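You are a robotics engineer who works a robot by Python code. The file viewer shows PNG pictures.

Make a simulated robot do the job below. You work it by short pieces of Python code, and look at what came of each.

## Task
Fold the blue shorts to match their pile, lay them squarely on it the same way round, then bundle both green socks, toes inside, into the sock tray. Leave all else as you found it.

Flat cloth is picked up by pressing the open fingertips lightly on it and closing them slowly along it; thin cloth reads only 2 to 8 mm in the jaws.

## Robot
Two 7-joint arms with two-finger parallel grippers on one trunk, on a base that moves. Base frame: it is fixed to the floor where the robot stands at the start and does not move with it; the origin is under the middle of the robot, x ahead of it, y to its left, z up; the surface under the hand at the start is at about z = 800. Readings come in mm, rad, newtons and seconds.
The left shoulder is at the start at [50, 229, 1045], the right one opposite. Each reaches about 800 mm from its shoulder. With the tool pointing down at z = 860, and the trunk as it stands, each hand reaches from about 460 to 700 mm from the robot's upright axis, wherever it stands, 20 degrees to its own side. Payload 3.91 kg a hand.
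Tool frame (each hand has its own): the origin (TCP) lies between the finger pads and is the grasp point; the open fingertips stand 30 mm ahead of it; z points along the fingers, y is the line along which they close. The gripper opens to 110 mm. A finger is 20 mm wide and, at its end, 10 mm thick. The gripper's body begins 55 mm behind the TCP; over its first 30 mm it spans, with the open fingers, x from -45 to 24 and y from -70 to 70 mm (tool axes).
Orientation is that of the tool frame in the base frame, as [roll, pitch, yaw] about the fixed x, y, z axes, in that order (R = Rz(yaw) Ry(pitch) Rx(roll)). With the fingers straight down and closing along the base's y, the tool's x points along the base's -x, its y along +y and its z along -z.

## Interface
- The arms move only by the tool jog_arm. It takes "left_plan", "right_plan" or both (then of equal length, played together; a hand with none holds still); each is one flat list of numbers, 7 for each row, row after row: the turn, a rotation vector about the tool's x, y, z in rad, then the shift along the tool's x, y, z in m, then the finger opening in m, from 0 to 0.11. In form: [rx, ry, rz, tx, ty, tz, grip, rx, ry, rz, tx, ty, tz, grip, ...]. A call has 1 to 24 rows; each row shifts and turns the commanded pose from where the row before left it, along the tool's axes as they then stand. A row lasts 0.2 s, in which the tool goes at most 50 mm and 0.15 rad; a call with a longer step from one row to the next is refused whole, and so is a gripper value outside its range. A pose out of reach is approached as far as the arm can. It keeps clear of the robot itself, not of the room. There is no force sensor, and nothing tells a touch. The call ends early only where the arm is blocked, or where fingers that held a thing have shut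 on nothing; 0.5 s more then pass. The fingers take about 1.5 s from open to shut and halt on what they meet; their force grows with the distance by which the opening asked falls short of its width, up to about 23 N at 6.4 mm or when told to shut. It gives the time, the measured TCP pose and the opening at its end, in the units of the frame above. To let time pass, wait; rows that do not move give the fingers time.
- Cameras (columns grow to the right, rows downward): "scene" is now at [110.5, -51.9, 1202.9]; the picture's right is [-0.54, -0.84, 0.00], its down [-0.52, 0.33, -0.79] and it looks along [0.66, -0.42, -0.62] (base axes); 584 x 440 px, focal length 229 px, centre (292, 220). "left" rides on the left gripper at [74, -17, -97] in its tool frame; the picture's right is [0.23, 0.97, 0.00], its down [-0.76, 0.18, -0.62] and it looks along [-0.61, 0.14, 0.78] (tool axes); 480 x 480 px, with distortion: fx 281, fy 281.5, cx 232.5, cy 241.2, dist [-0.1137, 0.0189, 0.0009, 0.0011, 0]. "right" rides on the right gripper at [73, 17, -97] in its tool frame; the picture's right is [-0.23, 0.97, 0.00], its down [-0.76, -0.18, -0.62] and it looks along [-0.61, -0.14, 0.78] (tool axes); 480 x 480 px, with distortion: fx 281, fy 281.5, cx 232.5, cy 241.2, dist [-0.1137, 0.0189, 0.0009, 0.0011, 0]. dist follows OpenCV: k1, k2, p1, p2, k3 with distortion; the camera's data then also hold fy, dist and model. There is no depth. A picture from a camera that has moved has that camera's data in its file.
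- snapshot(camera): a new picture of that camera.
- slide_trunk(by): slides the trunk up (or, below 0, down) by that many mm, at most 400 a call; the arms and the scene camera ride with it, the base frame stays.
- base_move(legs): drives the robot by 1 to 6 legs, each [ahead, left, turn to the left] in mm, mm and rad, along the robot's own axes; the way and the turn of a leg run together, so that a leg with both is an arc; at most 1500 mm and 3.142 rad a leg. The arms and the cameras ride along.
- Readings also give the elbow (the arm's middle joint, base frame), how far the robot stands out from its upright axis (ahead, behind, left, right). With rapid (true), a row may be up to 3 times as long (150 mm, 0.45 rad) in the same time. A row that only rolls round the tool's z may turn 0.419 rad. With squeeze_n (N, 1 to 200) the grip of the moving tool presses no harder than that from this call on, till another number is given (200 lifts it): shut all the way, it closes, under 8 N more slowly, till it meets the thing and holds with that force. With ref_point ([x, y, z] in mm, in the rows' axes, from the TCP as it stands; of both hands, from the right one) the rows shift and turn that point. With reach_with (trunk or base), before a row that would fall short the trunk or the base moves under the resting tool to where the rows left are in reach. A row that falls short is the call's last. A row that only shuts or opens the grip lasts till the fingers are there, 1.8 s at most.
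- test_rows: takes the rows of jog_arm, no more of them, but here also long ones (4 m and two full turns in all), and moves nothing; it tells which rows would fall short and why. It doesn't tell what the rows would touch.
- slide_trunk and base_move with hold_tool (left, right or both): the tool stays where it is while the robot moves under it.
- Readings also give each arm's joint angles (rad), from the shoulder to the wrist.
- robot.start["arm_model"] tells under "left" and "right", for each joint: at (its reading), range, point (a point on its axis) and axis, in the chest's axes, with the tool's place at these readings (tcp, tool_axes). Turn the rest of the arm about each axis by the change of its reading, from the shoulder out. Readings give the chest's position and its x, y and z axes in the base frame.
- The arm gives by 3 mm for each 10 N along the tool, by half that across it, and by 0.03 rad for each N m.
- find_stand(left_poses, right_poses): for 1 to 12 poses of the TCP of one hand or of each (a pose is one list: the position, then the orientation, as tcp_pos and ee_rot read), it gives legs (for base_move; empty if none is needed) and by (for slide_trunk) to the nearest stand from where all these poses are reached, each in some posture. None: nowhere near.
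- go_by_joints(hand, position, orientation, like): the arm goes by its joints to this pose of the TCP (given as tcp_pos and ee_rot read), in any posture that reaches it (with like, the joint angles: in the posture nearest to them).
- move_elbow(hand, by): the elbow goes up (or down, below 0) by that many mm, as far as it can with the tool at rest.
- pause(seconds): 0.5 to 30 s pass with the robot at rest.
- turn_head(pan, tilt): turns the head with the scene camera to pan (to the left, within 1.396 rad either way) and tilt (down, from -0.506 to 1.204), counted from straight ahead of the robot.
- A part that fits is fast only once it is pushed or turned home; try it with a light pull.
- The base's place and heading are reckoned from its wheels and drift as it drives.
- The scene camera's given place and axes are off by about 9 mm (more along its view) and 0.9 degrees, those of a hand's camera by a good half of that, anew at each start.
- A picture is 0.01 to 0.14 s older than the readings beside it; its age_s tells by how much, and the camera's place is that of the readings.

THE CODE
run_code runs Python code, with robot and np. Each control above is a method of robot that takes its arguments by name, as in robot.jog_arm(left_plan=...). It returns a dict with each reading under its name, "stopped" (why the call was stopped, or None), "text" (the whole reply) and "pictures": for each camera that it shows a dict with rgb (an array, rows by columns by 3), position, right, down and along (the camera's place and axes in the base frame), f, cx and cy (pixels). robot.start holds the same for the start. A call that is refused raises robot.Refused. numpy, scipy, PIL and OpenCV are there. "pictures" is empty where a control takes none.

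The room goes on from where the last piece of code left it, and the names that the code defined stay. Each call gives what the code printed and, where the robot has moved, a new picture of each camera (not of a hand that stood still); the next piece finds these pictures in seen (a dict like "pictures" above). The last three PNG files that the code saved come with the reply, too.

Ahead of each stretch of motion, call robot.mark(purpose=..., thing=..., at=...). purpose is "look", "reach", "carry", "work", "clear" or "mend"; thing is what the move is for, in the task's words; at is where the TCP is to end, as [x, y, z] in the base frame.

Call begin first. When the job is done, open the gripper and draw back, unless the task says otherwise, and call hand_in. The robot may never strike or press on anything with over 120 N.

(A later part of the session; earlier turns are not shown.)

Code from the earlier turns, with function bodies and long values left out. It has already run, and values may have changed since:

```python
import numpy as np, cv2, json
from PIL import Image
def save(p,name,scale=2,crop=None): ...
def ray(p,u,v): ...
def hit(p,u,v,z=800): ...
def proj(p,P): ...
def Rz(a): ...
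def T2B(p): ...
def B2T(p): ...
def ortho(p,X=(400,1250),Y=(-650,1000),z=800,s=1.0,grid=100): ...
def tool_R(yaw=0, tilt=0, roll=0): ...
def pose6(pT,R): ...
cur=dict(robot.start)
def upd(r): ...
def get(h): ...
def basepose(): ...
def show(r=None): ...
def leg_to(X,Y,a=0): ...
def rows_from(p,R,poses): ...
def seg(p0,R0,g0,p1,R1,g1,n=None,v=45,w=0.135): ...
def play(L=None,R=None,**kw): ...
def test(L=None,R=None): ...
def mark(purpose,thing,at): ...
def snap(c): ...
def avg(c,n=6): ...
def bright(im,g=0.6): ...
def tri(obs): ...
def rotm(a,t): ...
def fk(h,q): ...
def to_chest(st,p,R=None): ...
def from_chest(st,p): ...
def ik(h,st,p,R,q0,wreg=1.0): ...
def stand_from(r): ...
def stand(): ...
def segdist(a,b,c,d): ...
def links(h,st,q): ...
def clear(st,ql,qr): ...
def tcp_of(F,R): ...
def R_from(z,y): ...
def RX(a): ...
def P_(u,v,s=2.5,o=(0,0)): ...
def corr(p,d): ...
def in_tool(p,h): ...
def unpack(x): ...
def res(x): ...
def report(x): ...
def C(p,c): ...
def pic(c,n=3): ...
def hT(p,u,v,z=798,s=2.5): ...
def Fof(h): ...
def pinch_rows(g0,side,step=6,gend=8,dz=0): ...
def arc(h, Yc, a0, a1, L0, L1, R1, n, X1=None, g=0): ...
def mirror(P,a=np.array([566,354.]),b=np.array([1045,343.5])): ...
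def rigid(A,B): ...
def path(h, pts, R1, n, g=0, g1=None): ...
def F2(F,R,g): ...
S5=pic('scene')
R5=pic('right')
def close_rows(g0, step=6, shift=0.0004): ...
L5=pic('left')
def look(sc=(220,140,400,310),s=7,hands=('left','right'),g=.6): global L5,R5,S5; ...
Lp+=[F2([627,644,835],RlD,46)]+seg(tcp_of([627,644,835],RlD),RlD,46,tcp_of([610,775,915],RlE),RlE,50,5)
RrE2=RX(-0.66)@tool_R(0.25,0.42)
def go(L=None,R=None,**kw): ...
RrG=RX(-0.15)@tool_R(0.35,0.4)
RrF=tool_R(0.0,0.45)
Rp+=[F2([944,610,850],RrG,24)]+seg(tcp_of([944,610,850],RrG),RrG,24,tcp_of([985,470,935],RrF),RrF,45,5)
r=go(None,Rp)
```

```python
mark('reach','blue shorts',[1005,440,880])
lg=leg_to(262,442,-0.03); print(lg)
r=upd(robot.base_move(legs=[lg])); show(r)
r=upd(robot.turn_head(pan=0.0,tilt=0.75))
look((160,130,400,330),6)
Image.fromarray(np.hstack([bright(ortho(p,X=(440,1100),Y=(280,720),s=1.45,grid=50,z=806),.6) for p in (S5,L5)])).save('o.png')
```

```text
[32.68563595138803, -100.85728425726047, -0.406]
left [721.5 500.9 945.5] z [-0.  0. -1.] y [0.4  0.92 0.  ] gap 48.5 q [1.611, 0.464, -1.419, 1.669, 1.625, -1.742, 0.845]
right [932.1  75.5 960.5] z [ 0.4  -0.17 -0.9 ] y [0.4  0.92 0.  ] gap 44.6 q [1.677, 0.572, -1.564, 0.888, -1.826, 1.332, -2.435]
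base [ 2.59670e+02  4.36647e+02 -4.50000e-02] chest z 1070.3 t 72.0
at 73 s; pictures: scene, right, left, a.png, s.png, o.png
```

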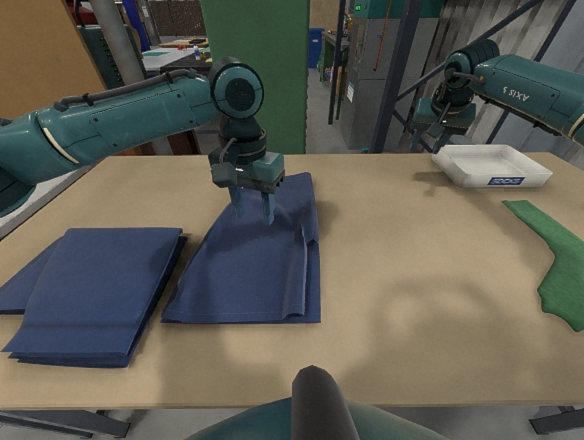

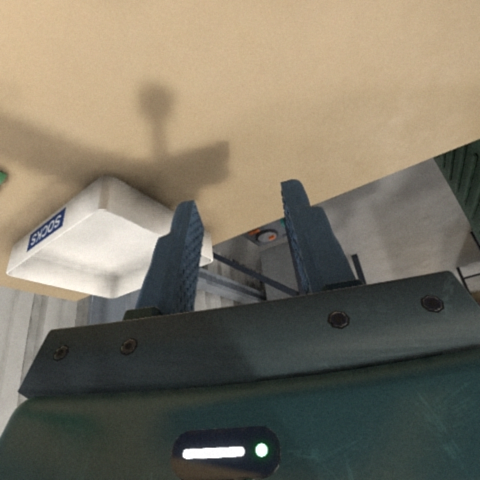

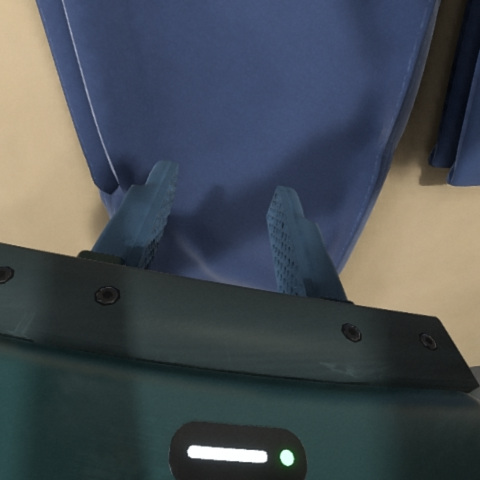

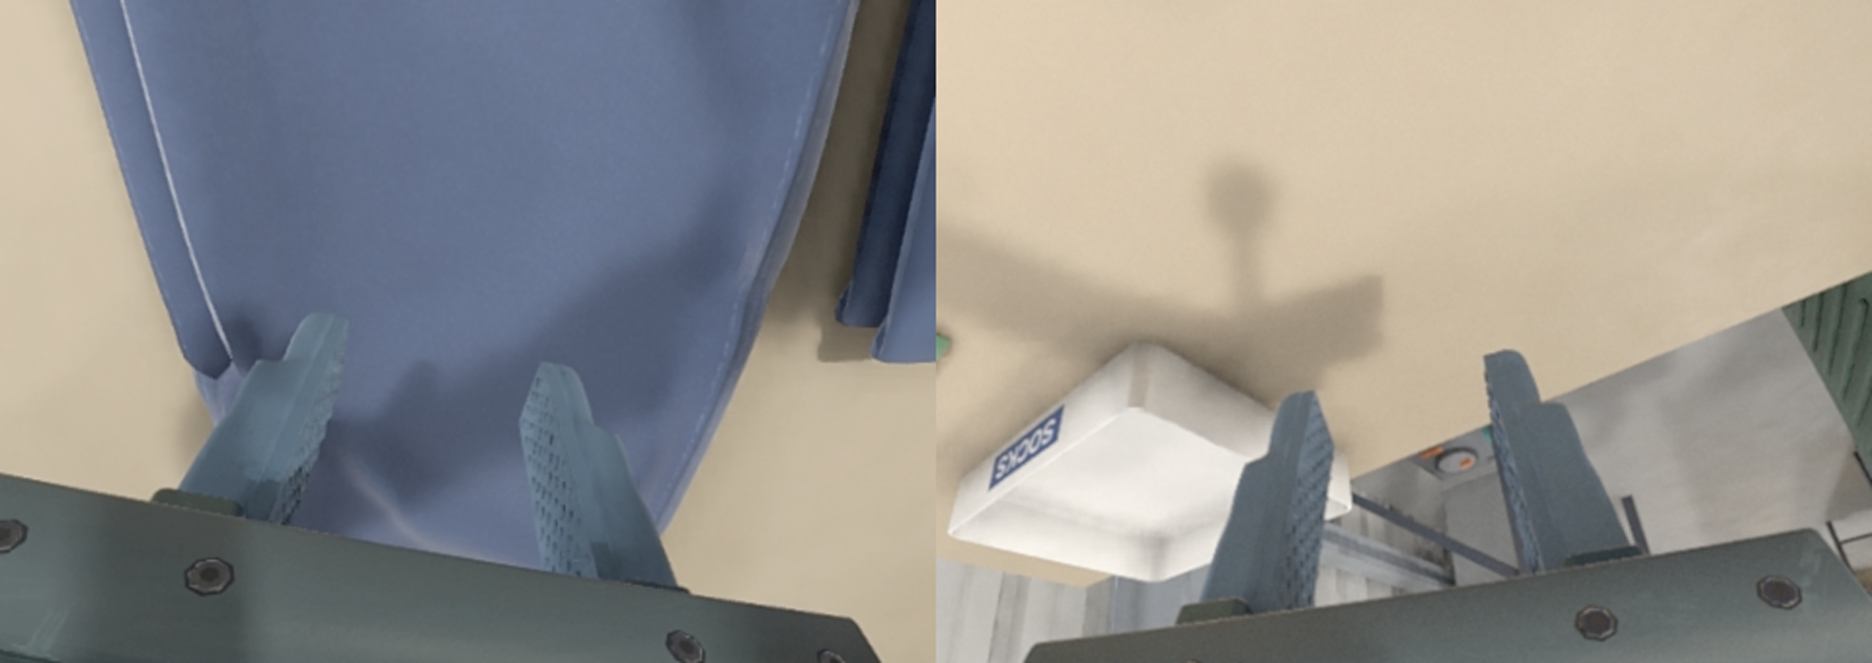

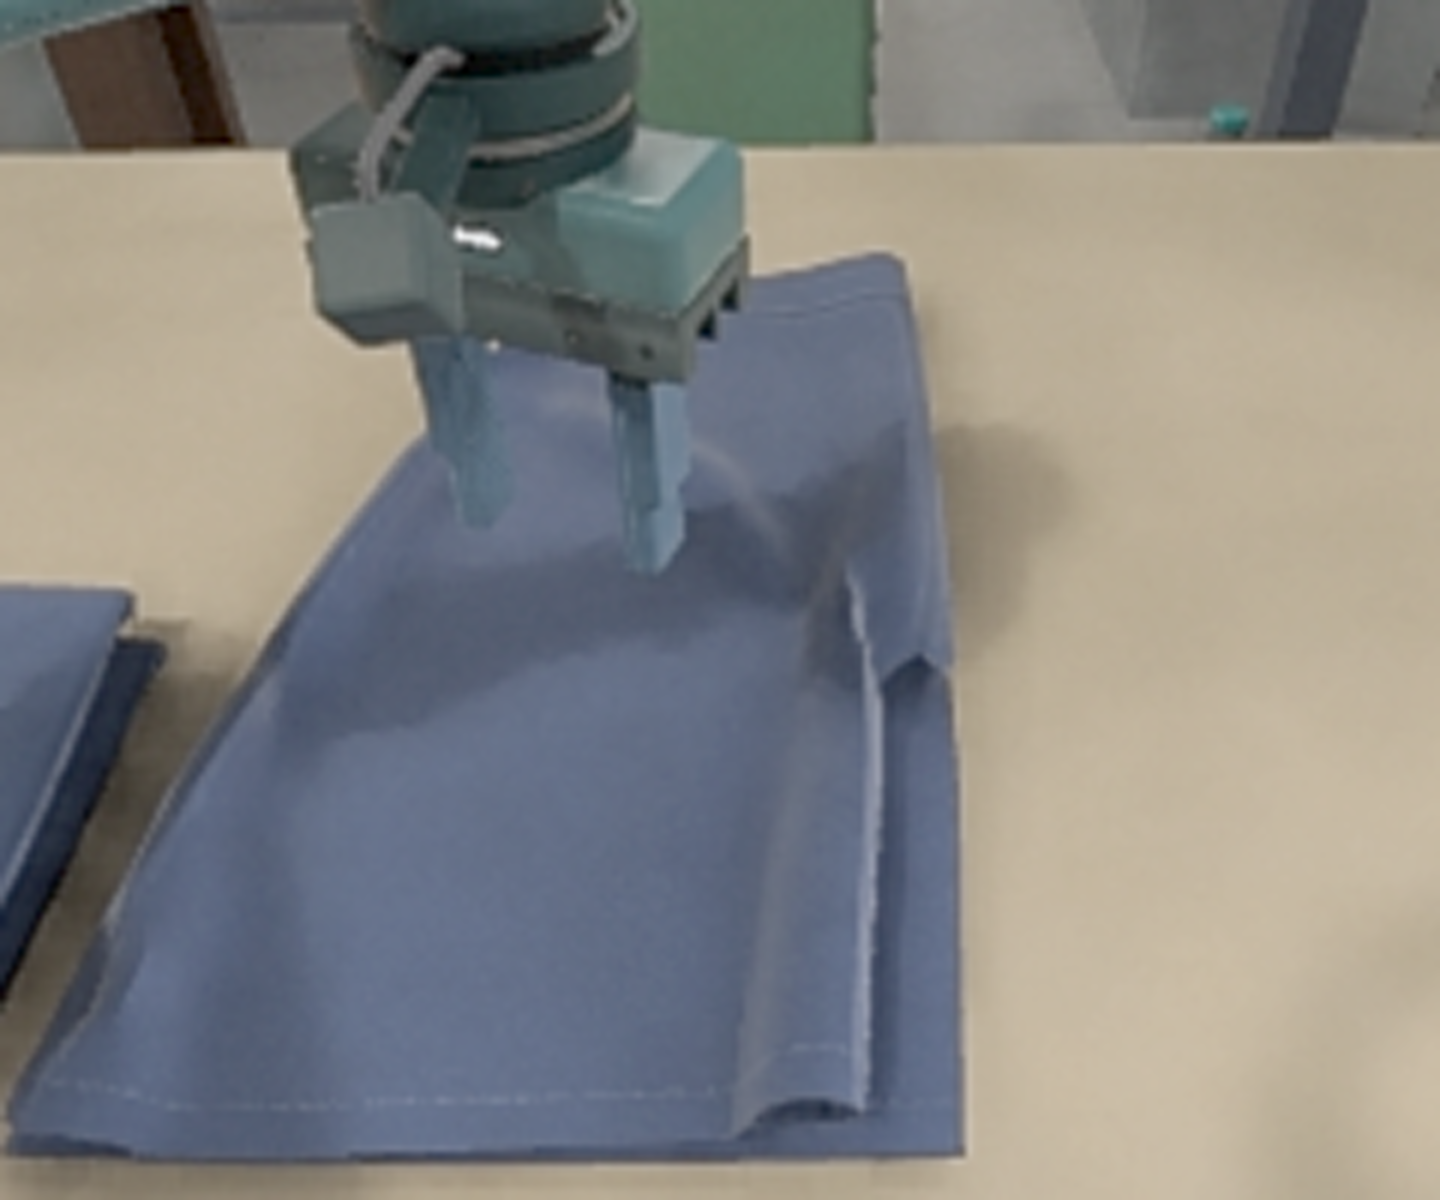

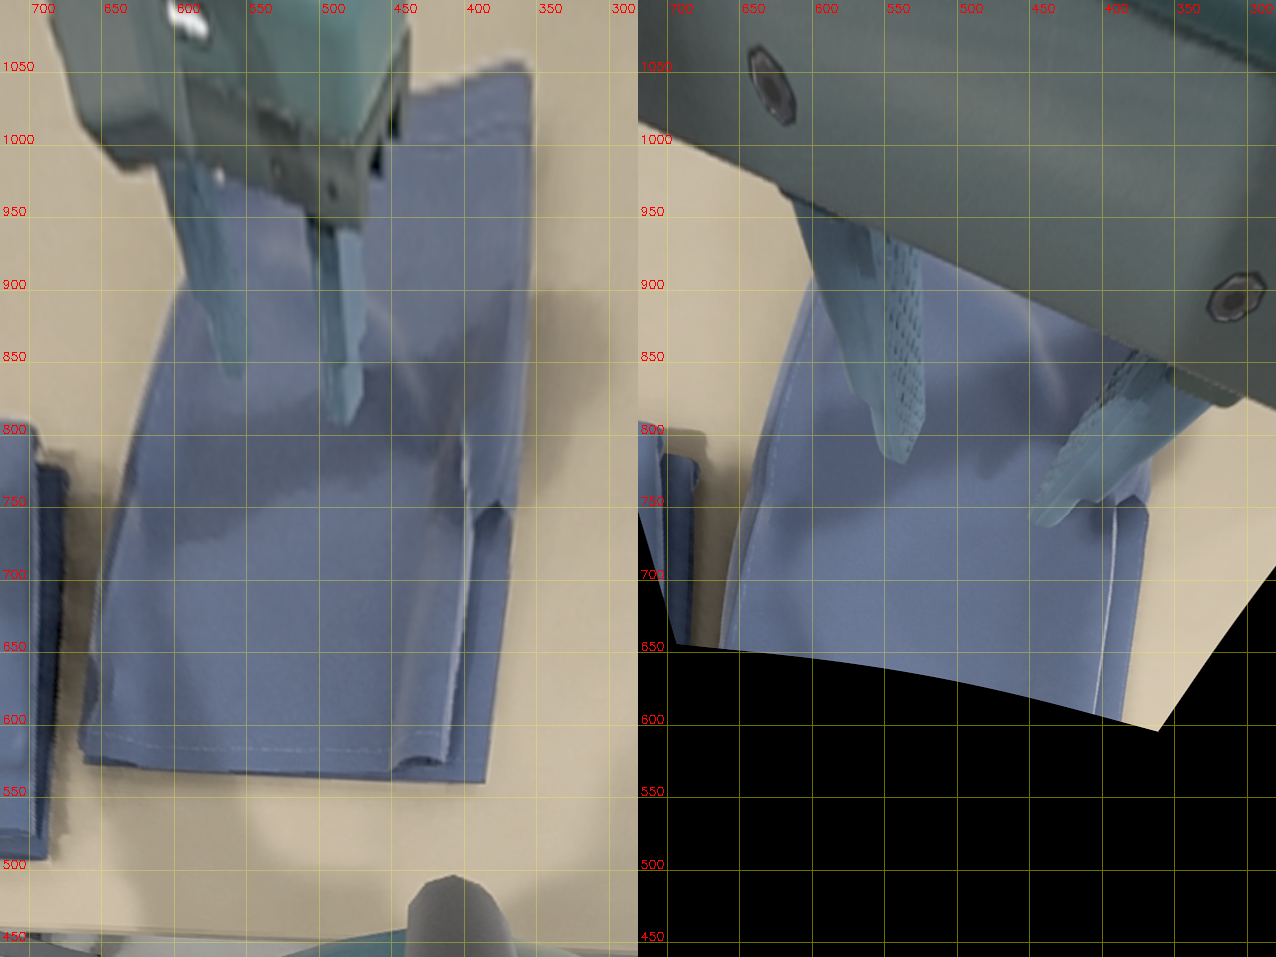

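```python
A0=-0.04
def Rflip(side,s,y0=0.45,t0=0.65,t1=0.5,tm=1.1,r0=0.16):
    # side +1 left hand, -1 right hand; s from 0 (waist far) to 1 (waist near)
    yaw=-side*(y0+(np.pi-2*y0)*s)+A0
    tilt=t0+(t1-t0)*s+(tm-(t0+t1)/2)*np.sin(np.pi*s)
    return tool_R(yaw,tilt,-side*r0*(1-s))
def flip(side,F0,F1,s,Lm=245):
    F0=np.array(F0,float);F1=np.array(F1,float); a=np.pi*s; c=(F0+F1)/2; h=(F0-F1)/2
    return c+h*np.cos(a)+np.array([0,0,Lm*np.sin(a)])
FL0=np.array([1020,503,806.]); FR0=np.array([1024,378,806.]); FL1=np.array([517,523,818.]); FR1=np.array([511,398,818.])
Lt=[F2(FL0+[0,15,55],Rflip(1,0),56),F2(FL0,Rflip(1,0),0)]+[F2(flip(1,FL0,FL1,s),Rflip(1,s),0) for s in np.linspace(0,1,11)[1:]]
Rt=[F2(FR0+[0,-15,55],Rflip(-1,0),56),F2(FR0,Rflip(-1,0),0)]+[F2(flip(-1,FR0,FR1,s),Rflip(-1,s),0) for s in np.linspace(0,1,11)[1:]]
print(test(Lt,Rt))
st=stand(); ql=np.array(cur['left_joint angles']); qr=np.array(cur['right_joint angles'])
for a,b in zip(Lt,Rt):
    ql,el=ik('left',st,a[0],a[1],ql); qr,er=ik('right',st,b[0],b[1],qr); print(ql.round(2),round(el),qr.round(2),round(er))
```

```text
right hand would fall short: row 1, 2, 3, 4, 5, 6, 7, 8, 9, 10, 11, 12 (row 1: joint 7 at its end (1 is at the shoulder); short by 76.0 mm and 0.244 rad; another posture of the arm reaches the last pose; with reach_with the robot looks for a place from which the rows are in reach)
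[ 1.45  0.17 -1.3   0.46  1.61 -0.98 -0.32] 0 [ 1.52  0.15 -1.64  0.71 -1.57  0.77 -2.98] 35
[ 1.38  0.05 -1.27  0.25  1.64 -0.9  -0.47] 0 [ 1.44  0.09 -1.7   0.64 -1.57  0.67 -2.98] 37
[ 1.4   0.28 -1.2   0.64  1.69 -0.95 -0.55] 0 [ 1.57  0.27 -1.74  0.96 -1.57  0.57 -2.98] 50
[ 1.4   0.42 -1.09  0.87  1.81 -1.06 -0.7 ] 0 [ 1.69  0.44 -1.77  1.26 -1.57  0.48 -2.98] 66
[ 1.39  0.54 -1.    1.06  1.94 -1.18 -0.8 ] 0 [ 1.79  0.59 -1.78  1.53 -1.57  0.4  -2.98] 84
[ 1.36  0.64 -0.92  1.26  2.08 -1.3  -0.84] 0 [ 1.84  0.73 -1.75  1.79 -1.57  0.38 -2.98] 102
[ 1.31  0.73 -0.87  1.45  2.2  -1.4  -0.86] 0 [ 1.58  0.8  -1.3   2.   -1.57  0.72 -2.98] 119
[ 1.26  0.8  -0.85  1.65  2.29 -1.49 -0.89] 0 [ 0.99  0.11 -0.16  1.94 -1.5   1.99 -2.98] 119
[ 1.21  0.85 -0.87  1.85  2.31 -1.55 -0.94] 0 [ 0.94  0.14 -0.26  2.09 -1.33  1.99 -2.98] 117
[ 1.16  0.85 -0.93  2.02  2.23 -1.6  -1.02] 0 [ 0.92  0.18 -0.45  2.26 -1.27  1.99 -2.98] 129
[ 1.1   0.81 -1.05  2.14  2.03 -1.63 -1.13] 0 [ 0.99  0.19 -0.77  2.41 -1.38  1.99 -2.98] 153
[ 1.04  0.74 -1.21  2.19  1.74 -1.65 -1.27] 0 [ 2.48 -0.18 -2.55  2.18 -2.84 -0.53 -2.36] 41
at 73 s; pictures: scene
```

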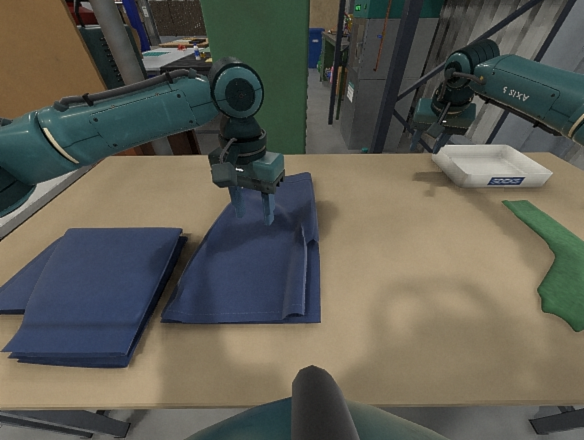

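```python
Z180=Rz(np.pi)
def Rf(side,s,**k): return Rflip(side,s,**k) if side>0 else Rflip(side,s,**k)@Z180
Lt=[F2(FL0+[0,15,55],Rf(1,0),56),F2(FL0,Rf(1,0),0)]+[F2(flip(1,FL0,FL1,s),Rf(1,s),0) for s in np.linspace(0,1,11)[1:]]
Rt=[F2(FR0+[0,-15,55],Rf(-1,0),56),F2(FR0,Rf(-1,0),0)]+[F2(flip(-1,FR0,FR1,s),Rf(-1,s),0) for s in np.linspace(0,1,11)[1:]]
print(test(Lt,Rt))
st=list(stand()); st[3]=1020; ql=np.array(cur['left_joint angles']); qr=np.array([1.5,.3,-1.8,.6,-1.6,1,-.5])
for a,b in zip(Lt,Rt):
    ql,el=ik('left',st,a[0],a[1],ql); qr,er=ik('right',st,b[0],b[1],qr); print(ql.round(2),round(el),qr.round(2),round(er))
def hand_pts(h,p,R):
    g=np.array([[x,y,z] for x in np.linspace(-45,24,6) for y in np.linspace(-70,70,11) for z in(-55,-70,-85,-105)])
    c=np.array([74,-17 if h=='left' else 17,-97]); cam=np.array([[x,y,z] for x in(-22,0,22) for y in(-20,0,20) for z in(-22,0,15)])+c
    return np.vstack([g,cam])@R.T+p
for a,b in zip(Lt,Rt):
    A=hand_pts('left',*a[:2]);B=hand_pts('right',*b[:2]); print(round(np.linalg.norm(A[:,None]-B[None],axis=2).min()),round(A[:,2].min()),round(B[:,2].min()),end=' | ')
```

```text
right hand would fall short: row 1, 2, 3 (row 1: the arm is stretched; short by 178.0 mm and 1.466 rad; another posture of the arm reaches the last pose; with reach_with the robot looks for a place from which the rows are in reach)
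[ 1.53  0.18 -1.29  0.48  1.61 -1.06 -0.28] 0 [ 1.59 -0.1  -1.5   0.13 -1.29  0.99 -0.38] 8
[ 1.45  0.13 -1.3   0.42  1.61 -0.97 -0.32] 0 [ 1.49 -0.12 -1.52  0.13 -1.29  0.89 -0.39] 10
[ 1.48  0.28 -1.2   0.65  1.69 -1.02 -0.5 ] 0 [ 1.57  0.05 -1.42  0.38 -1.22  0.95 -0.56] 0
[ 1.49  0.41 -1.09  0.84  1.81 -1.12 -0.65] 0 [ 1.59  0.26 -1.33  0.72 -1.16  1.   -0.65] 0
[ 1.49  0.52 -0.99  1.01  1.95 -1.25 -0.75] 0 [ 1.6   0.41 -1.23  0.95 -1.06  1.09 -0.74] 0
[ 1.46  0.61 -0.91  1.2   2.09 -1.37 -0.78] 0 [ 1.58  0.52 -1.15  1.17 -0.95  1.2  -0.78] 0
[ 1.42  0.69 -0.85  1.39  2.22 -1.47 -0.79] 0 [ 1.56  0.61 -1.09  1.38 -0.84  1.28 -0.8 ] 0
[ 1.37  0.76 -0.82  1.6   2.32 -1.54 -0.8 ] 0 [ 1.52  0.67 -1.07  1.59 -0.77  1.36 -0.82] 0
[ 1.31  0.8  -0.83  1.8   2.37 -1.61 -0.85] 0 [ 1.49  0.7  -1.08  1.78 -0.75  1.42 -0.86] 0
[ 1.26  0.81 -0.88  1.98  2.31 -1.65 -0.92] 0 [ 1.46  0.69 -1.14  1.94 -0.82  1.46 -0.92] 0
[ 1.2   0.78 -0.97  2.13  2.15 -1.69 -1.03] 0 [ 1.42  0.63 -1.25  2.06 -0.98  1.49 -1.01] 0
[ 1.13  0.72 -1.12  2.21  1.87 -1.72 -1.19] 0 [ 1.37  0.54 -1.4   2.11 -1.23  1.5  -1.13] 0
82 891 892 | 53 836 837 | 91 890 902 | 137 941 960 | 184 982 1008 | 225 1010 1039 | 235 1022 1053 | 196 1018 1047 | 148 998 1023 | 96 964 983 | 49 920 931 | 15 870 871 |
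at 73 s; pictures: scene
```

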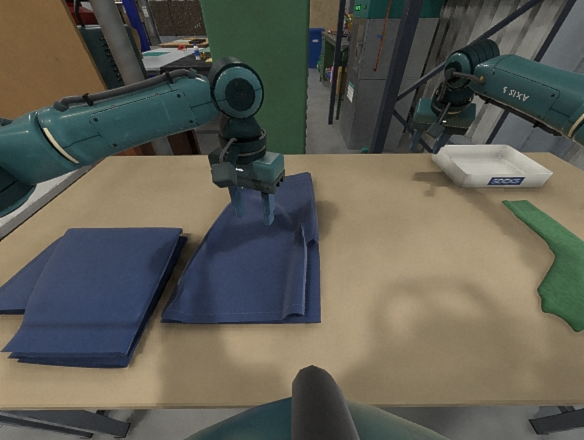

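```python
def Rflip(side,s,y0=0.45,t0=0.65,t1=0.5,tm=1.1,r0=0.17):
    yaw=-side*(y0+(np.pi-2*y0)*s)+A0
    tilt=t0+(t1-t0)*s+(tm-(t0+t1)/2)*np.sin(np.pi*s)
    return tool_R(yaw,tilt,-side*r0*np.cos(np.pi*s))
def Rf(side,s): return Rflip(1,s) if side>0 else Rflip(-1,s,t0=0.77,y0=0.42)@Z180
mark('reach','blue shorts',tcp_of([1012,515,865],Rf(1,0)))
r=upd(robot.slide_trunk(by=-50))
def path2(h,pts,R1,n,spin,g=0,g1=None):
    # like path, with an extra roll of 'spin' about the tool's z; R1 is the final orientation
    ps=path(h,pts,R1@Rz(-spin),n,g,g1)
    return [(p,R@Rz(spin*(k+1)/n),gg) for k,(p,R,gg) in enumerate(ps)]
n=19
Lp=path('left',[[860,540,895],[1010,520,868]],Rf(1,0),n,g=48,g1=58)
Rp=path2('right',[[965,220,905],[1010,362,868]],Rf(-1,0),n,np.pi,g=45,g1=58)
Lp=[(p,R,58) for p,R,g in Lp]; Rp=[(p,R,58) for p,R,g in Rp]
print(max(np.linalg.norm(x[:3]) for x in rows_from(*get('right'),Rp)),[round(hand_pts('right',*b[:2])[:,2].min()) for b in Rp])
r=go(Lp,Rp)
look((200,130,400,330),6)
Image.fromarray(np.hstack([bright(ortho(p,X=(900,1100),Y=(300,600),s=3,grid=20,z=803),.6) for p in (L5,R5)])).save('o.png')
```

```text
0.13398011679681374 [947, 946, 944, 941, 939, 938, 937, 937, 934, 929, 924, 919, 915, 912, 909, 907, 906, 904, 888]
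left [997.1 532.8 890.7] z [ 0.45 -0.43 -0.79] y [ 0.56  0.82 -0.13] gap 57.4 q [1.487, 0.232, -1.178, 0.604, 1.484, -1.098, -0.223]
right [991.9 350.5 888.4] z [ 0.58  0.41 -0.71] y [ 0.47 -0.87 -0.12] gap 57.6 q [1.442, 0.175, -1.192, 0.716, -1.775, 0.93, -0.04]
base [ 2.59786e+02  4.36370e+02 -4.50000e-02] chest z 1023.1 t 78.8
F [1010.4  519.9  867.1] [1009.2  362.8  867.2]
at 79 s; pictures: scene, right, left, a.png, s.png, o.png
```

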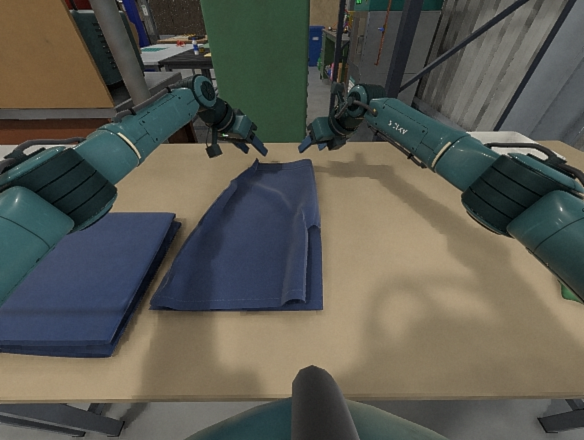

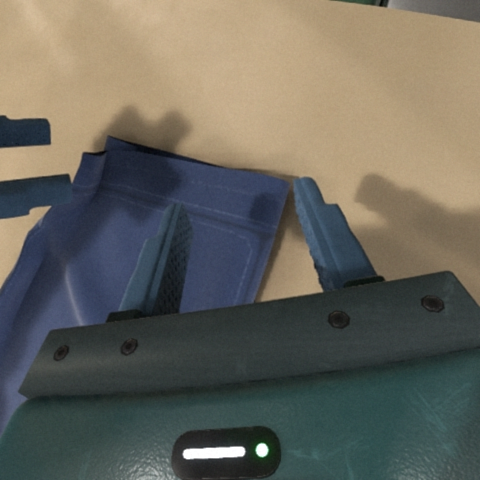

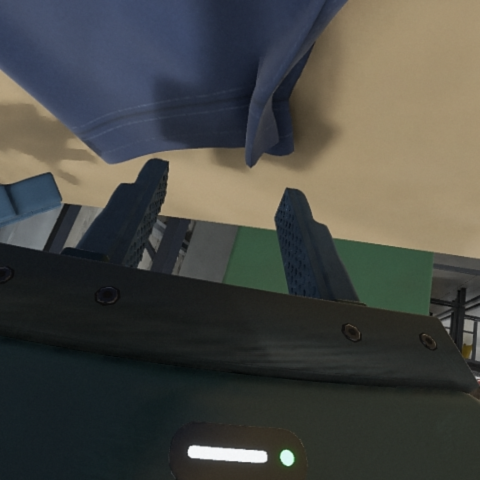

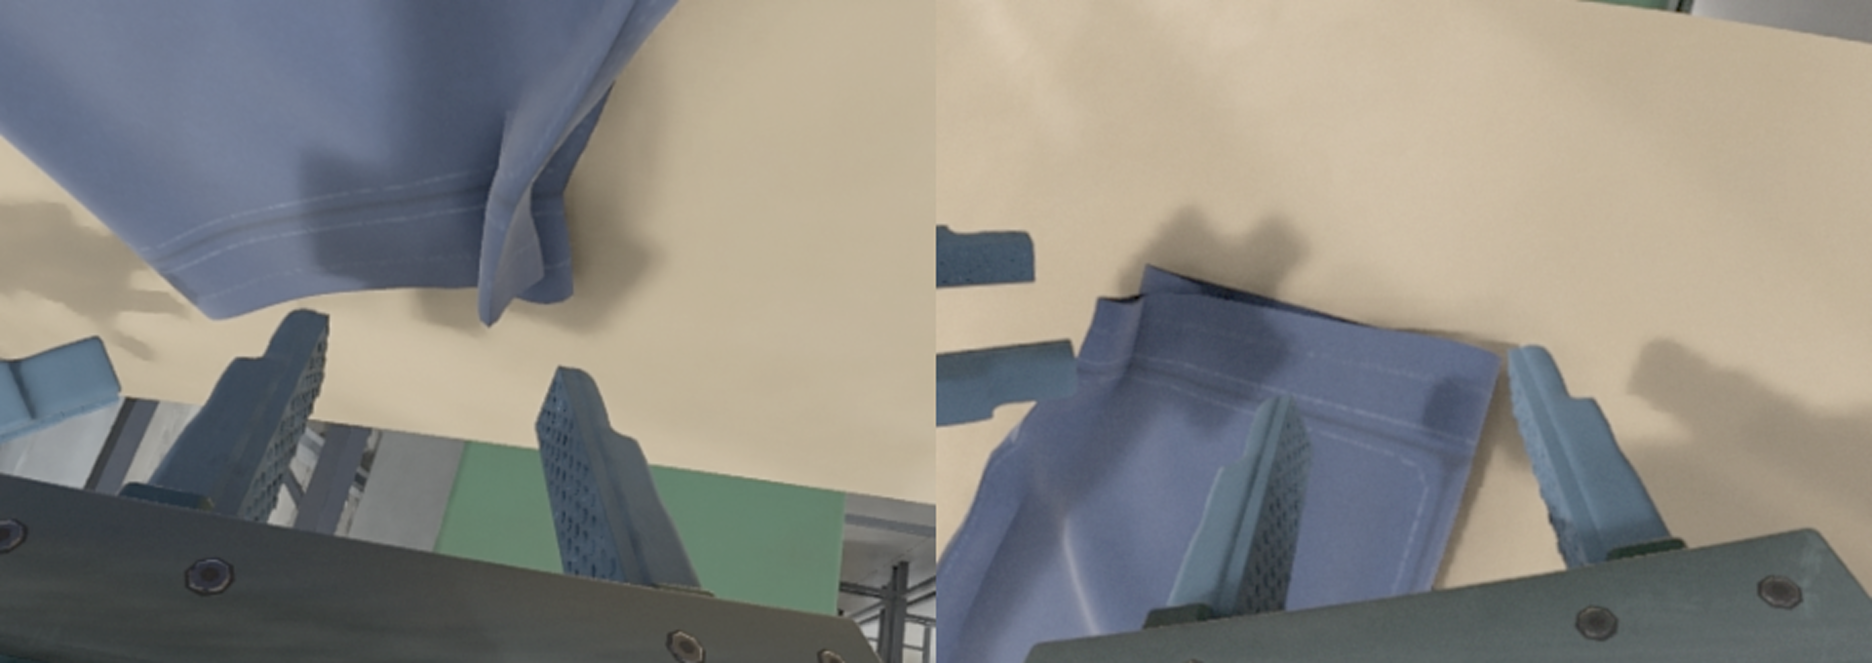

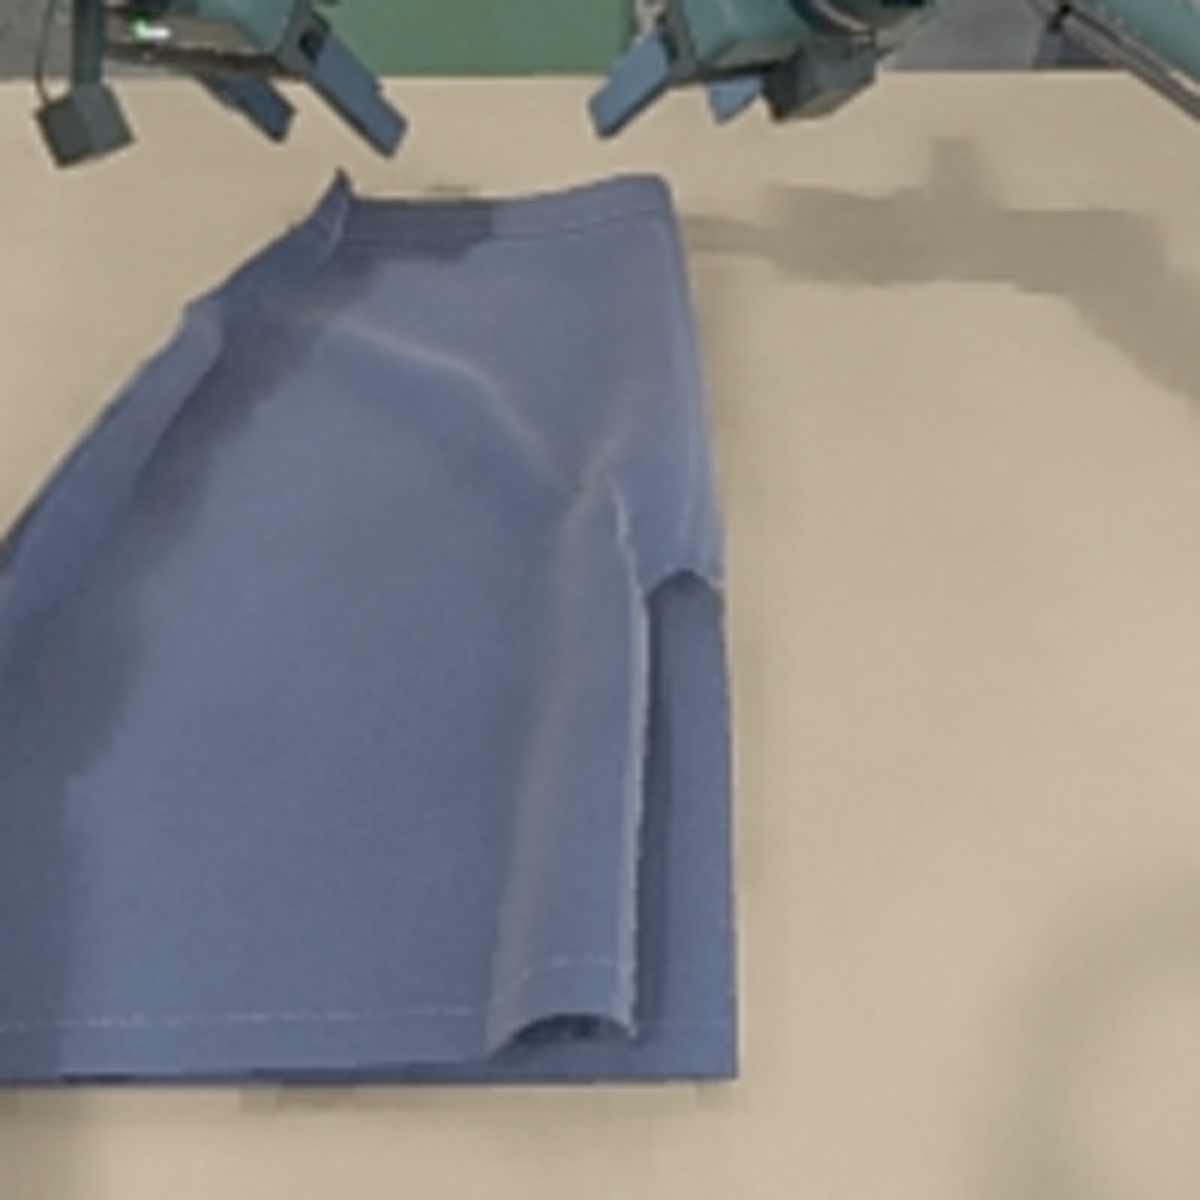

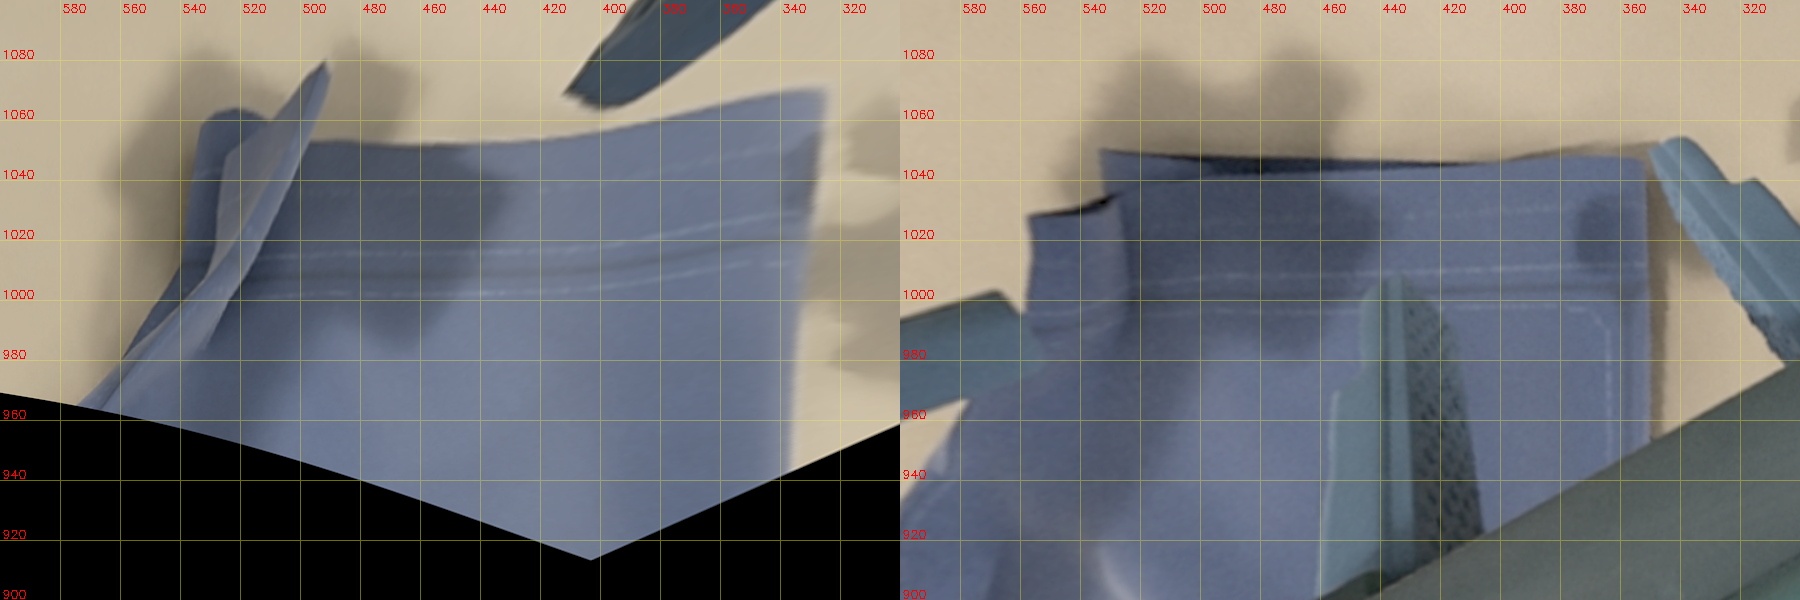

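```python
def tiplow(R,g,s):
    pts=np.array([[x,s*(g/2+y),0] for x in(-8.5,8.5) for y in(0.5,8)]); return (pts@R.T)[:,2].min()
def edge_pinch(inner_xy,Rfun,g0,s,zt=797,gend=14,step=6):
    # inner finger (tool side -s) stays put; outer finger (tool side s) sweeps along the table
    out=[]
    for g in list(np.arange(g0,gend-0.1,-step)):
        R=Rfun(g); F=np.r_[inner_xy,0]+s*g/2*R[:,1]; F[2]=zt-tiplow(R,g,s); out.append(F2(F,R,g))
    return out
RfL=lambda g: tool_R(-0.45+A0,0.70,-max(0.13,6.5/(g+9))/np.cos(.7))
RfR=lambda g: tool_R(0.42+A0,0.78,max(0.13,6.5/(g+9))/np.cos(.78))@Z180
EL=edge_pinch([1008,502],RfL,56,1); ER=edge_pinch([1008,390],RfR,56,1)
for a,b in zip(EL,ER):
    A=hand_pts('left',*a[:2]);B=hand_pts('right',*b[:2]); print(a[2],(a[0]+30*a[1][:,2]).round(1),(b[0]+30*b[1][:,2]).round(1),round(np.linalg.norm(A[:,None]-B[None],axis=2).min()),round(A[:,2].min()),round(B[:,2].min()))
def down(e,hs): return [(e[0]+[0,0,h],e[1],e[2]) for h in hs]
Lp=seg(*get('left'),58,*down(EL[0],[20])[0],2)+down(EL[0],[9,4,0]); Rp=seg(*get('right'),58,*down(ER[0],[20])[0],2)+down(ER[0],[9,4,0])
Lp=[(p,R,56) for p,R,g in Lp]; Rp=[(p,R,56) for p,R,g in Rp]
print(test(Lp+EL[1:],Rp+ER[1:]))
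```

```text
56.0 [1023.7  524.9  807.1] [1021.5  365.8  807.6] 96 829 826
50.0 [1022.   522.5  806.7] [1020.1  368.4  807.2] 91 829 826
44.0 [1020.3  520.   806.4] [1018.6  371.   806.9] 87 829 826
38.0 [1018.7  517.5  806.2] [1017.3  373.6  806.7] 84 828 825
32.0 [1017.2  514.8  806.3] [1016.1  376.4  806.8] 84 828 823
26.0 [1015.7  512.2  806.3] [1014.9  379.2  806.8] 86 827 821
20.0 [1014.1  509.6  806.5] [1013.6  382.   806.9] 91 826 817
14.0 [1012.5  507.   806.6] [1012.2  384.7  807.1] 102 824 812
every row is in reach
at 79 s; pictures: scene
```

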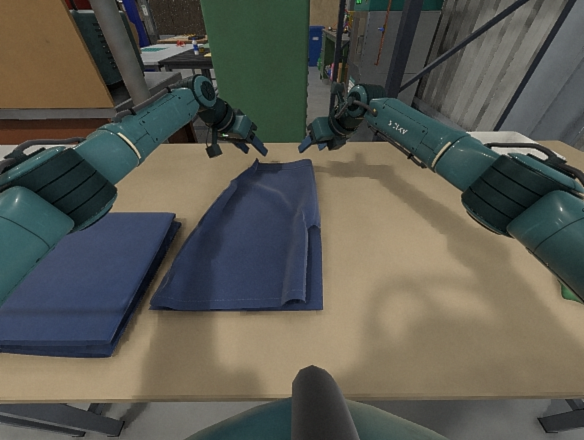

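```python
RfR=lambda g: tool_R(0.42+A0,0.78,max(0.13,5.5/(g+9))/np.cos(.78))@Z180
ER=edge_pinch([1008,390],RfR,56,1)
mark('reach','blue shorts',EL[0][0])
r=go(Lp,Rp); print(get('left')[0]-EL[0][0],get('right')[0]-ER[0][0])
look((220,130,360,230),9)
```

```text
left [1008.9  538.7  836.2] z [ 0.49 -0.44 -0.75] y [ 0.56  0.82 -0.12] gap 57.1 q [1.388, 0.204, -1.134, 0.52, 1.478, -0.958, -0.34]
right [1003.5  353.4  830.8] z [ 0.58  0.42 -0.7 ] y [ 0.48 -0.87 -0.13] gap 57.4 q [1.37, 0.079, -1.162, 0.504, -1.723, 0.824, -0.227]
base [ 2.59693e+02  4.36331e+02 -4.50000e-02] chest z 1023.3 t 80.1
F [1023.6  525.4  813.7] [1020.8  366.1  809.8]
[-0.37382404  0.35544162  6.45202923] [-0.7994711   0.36587068  2.19634854]
at 80 s; pictures: scene, right, left, a.png, s.png
```

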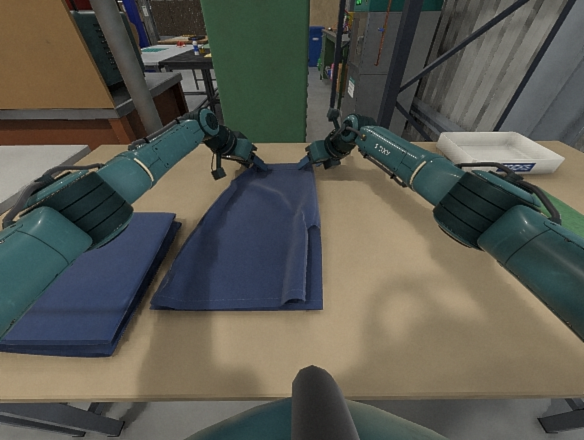

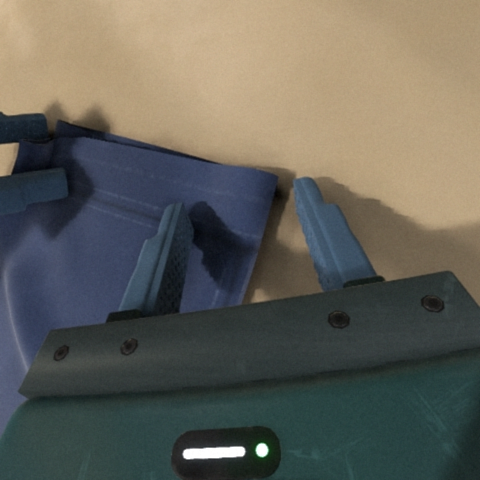

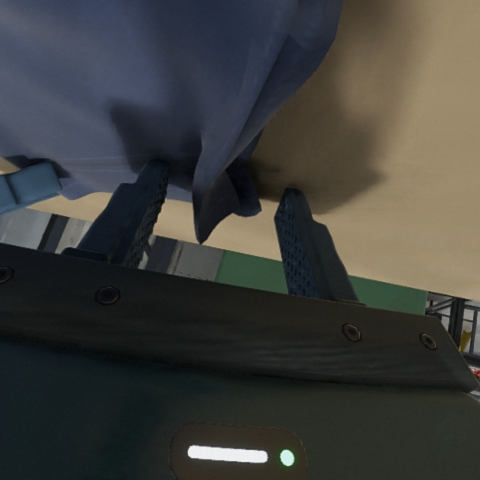

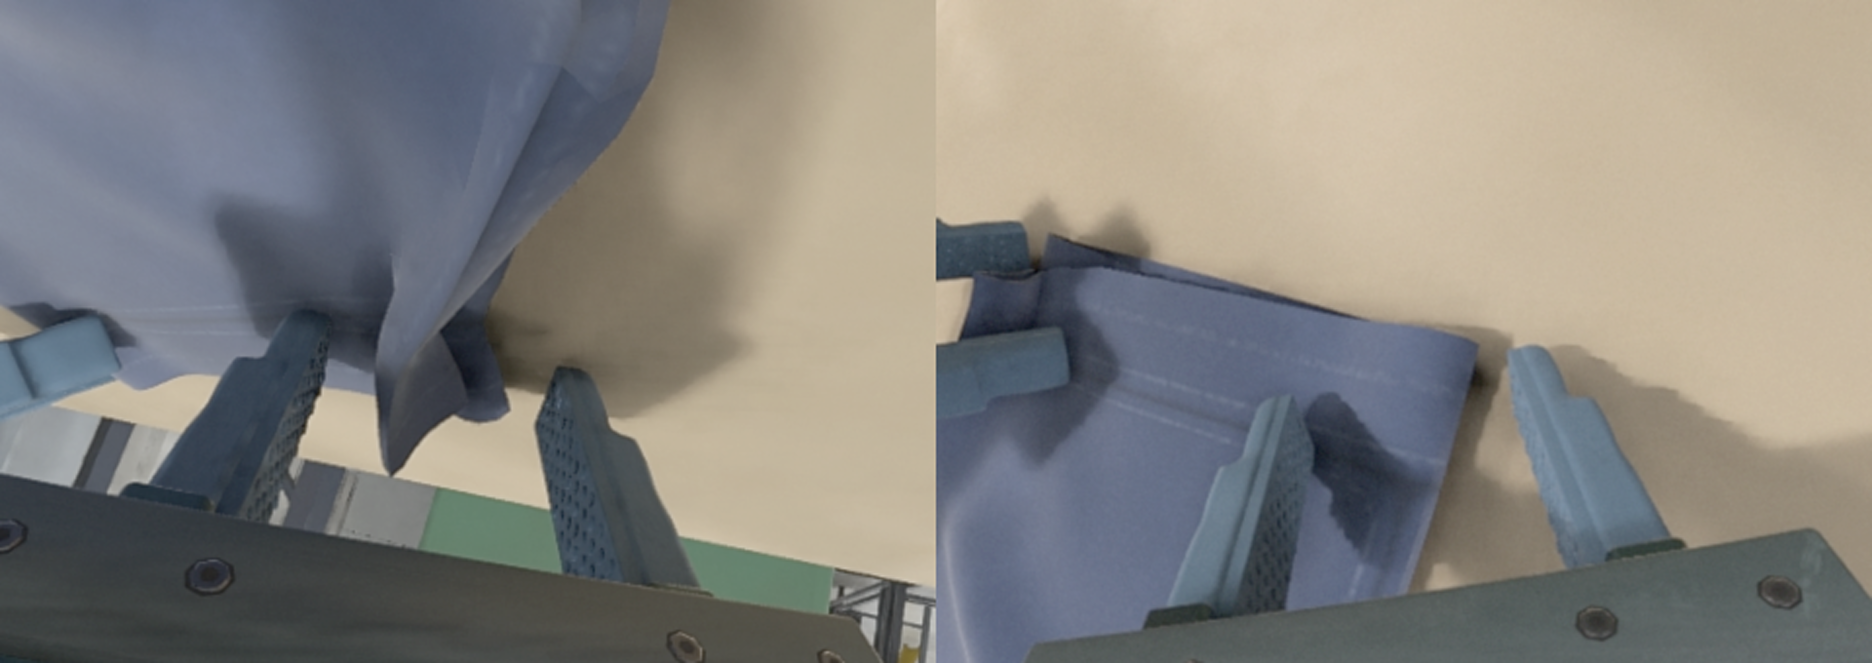

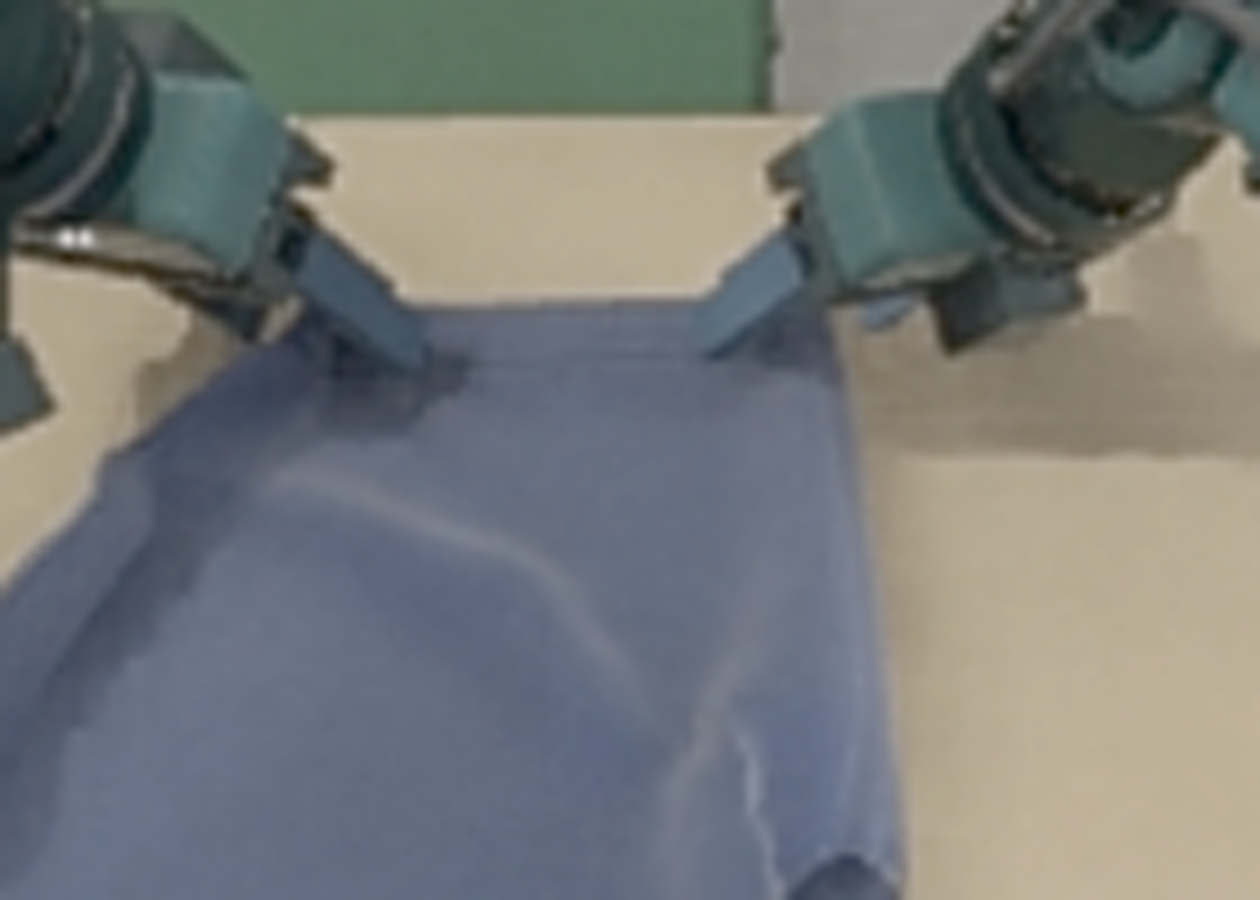

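```python
def play(L=None,R=None,base=None,**kw):
    n=max(len(L or []),len(R or [])); r=None; P={}
    for h,ps in(('left',L),('right',R)):
        if ps:
            ps=list(ps)+[ps[-1]]*(n-len(ps)); b=(base or {}).get(h) or get(h); P[h]=rows_from(b[0],b[1],ps)
    for i in range(0,n,24):
        r=upd(robot.jog_arm(**{h+'_plan':sum(v[i:i+24],[]) for h,v in P.items()},**kw))
        if r['stopped']: print('STOPPED at chunk',i,r['stopped']); break
    return r
EL2=edge_pinch([1008,502],RfL,56,1,zt=801)
def shut(e,n=3): return [(e[0],e[1],0)]*n
mark('work','blue shorts',EL2[-1][0])
r=play(EL2+shut(EL2[-1]),ER+shut(ER[-1]),base={'left':EL[0],'right':ER[0]}); show(r)
print(get('left')[0]-EL2[-1][0],get('right')[0]-ER[-1][0],Fof('left'),Fof('right'))
look((220,130,360,230),9)
```

```text
left [1000.9  524.8  835.3] z [ 0.38 -0.59 -0.71] y [ 0.63  0.73 -0.26] gap 6.2 q [1.464, 0.033, -0.995, 0.096, 1.663, -1.08, -0.712]
right [996.8 368.  830.5] z [ 0.5   0.56 -0.66] y [ 0.57 -0.79 -0.24] gap 6.6 q [1.379, 0.014, -1.037, 0.342, -1.555, 0.897, -0.489]
base [ 2.59786e+02  4.36370e+02 -4.50000e-02] chest z 1019.7 t 87.5
[-0.76989447 -0.2559845   3.28417419] [-0.29890725  0.147746    3.87023519] [1012.42161436  507.21341689  813.86246828] [1011.80487249  384.79700678  810.62740861]
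at 88 s; pictures: scene, right, left, a.png, s.png
```

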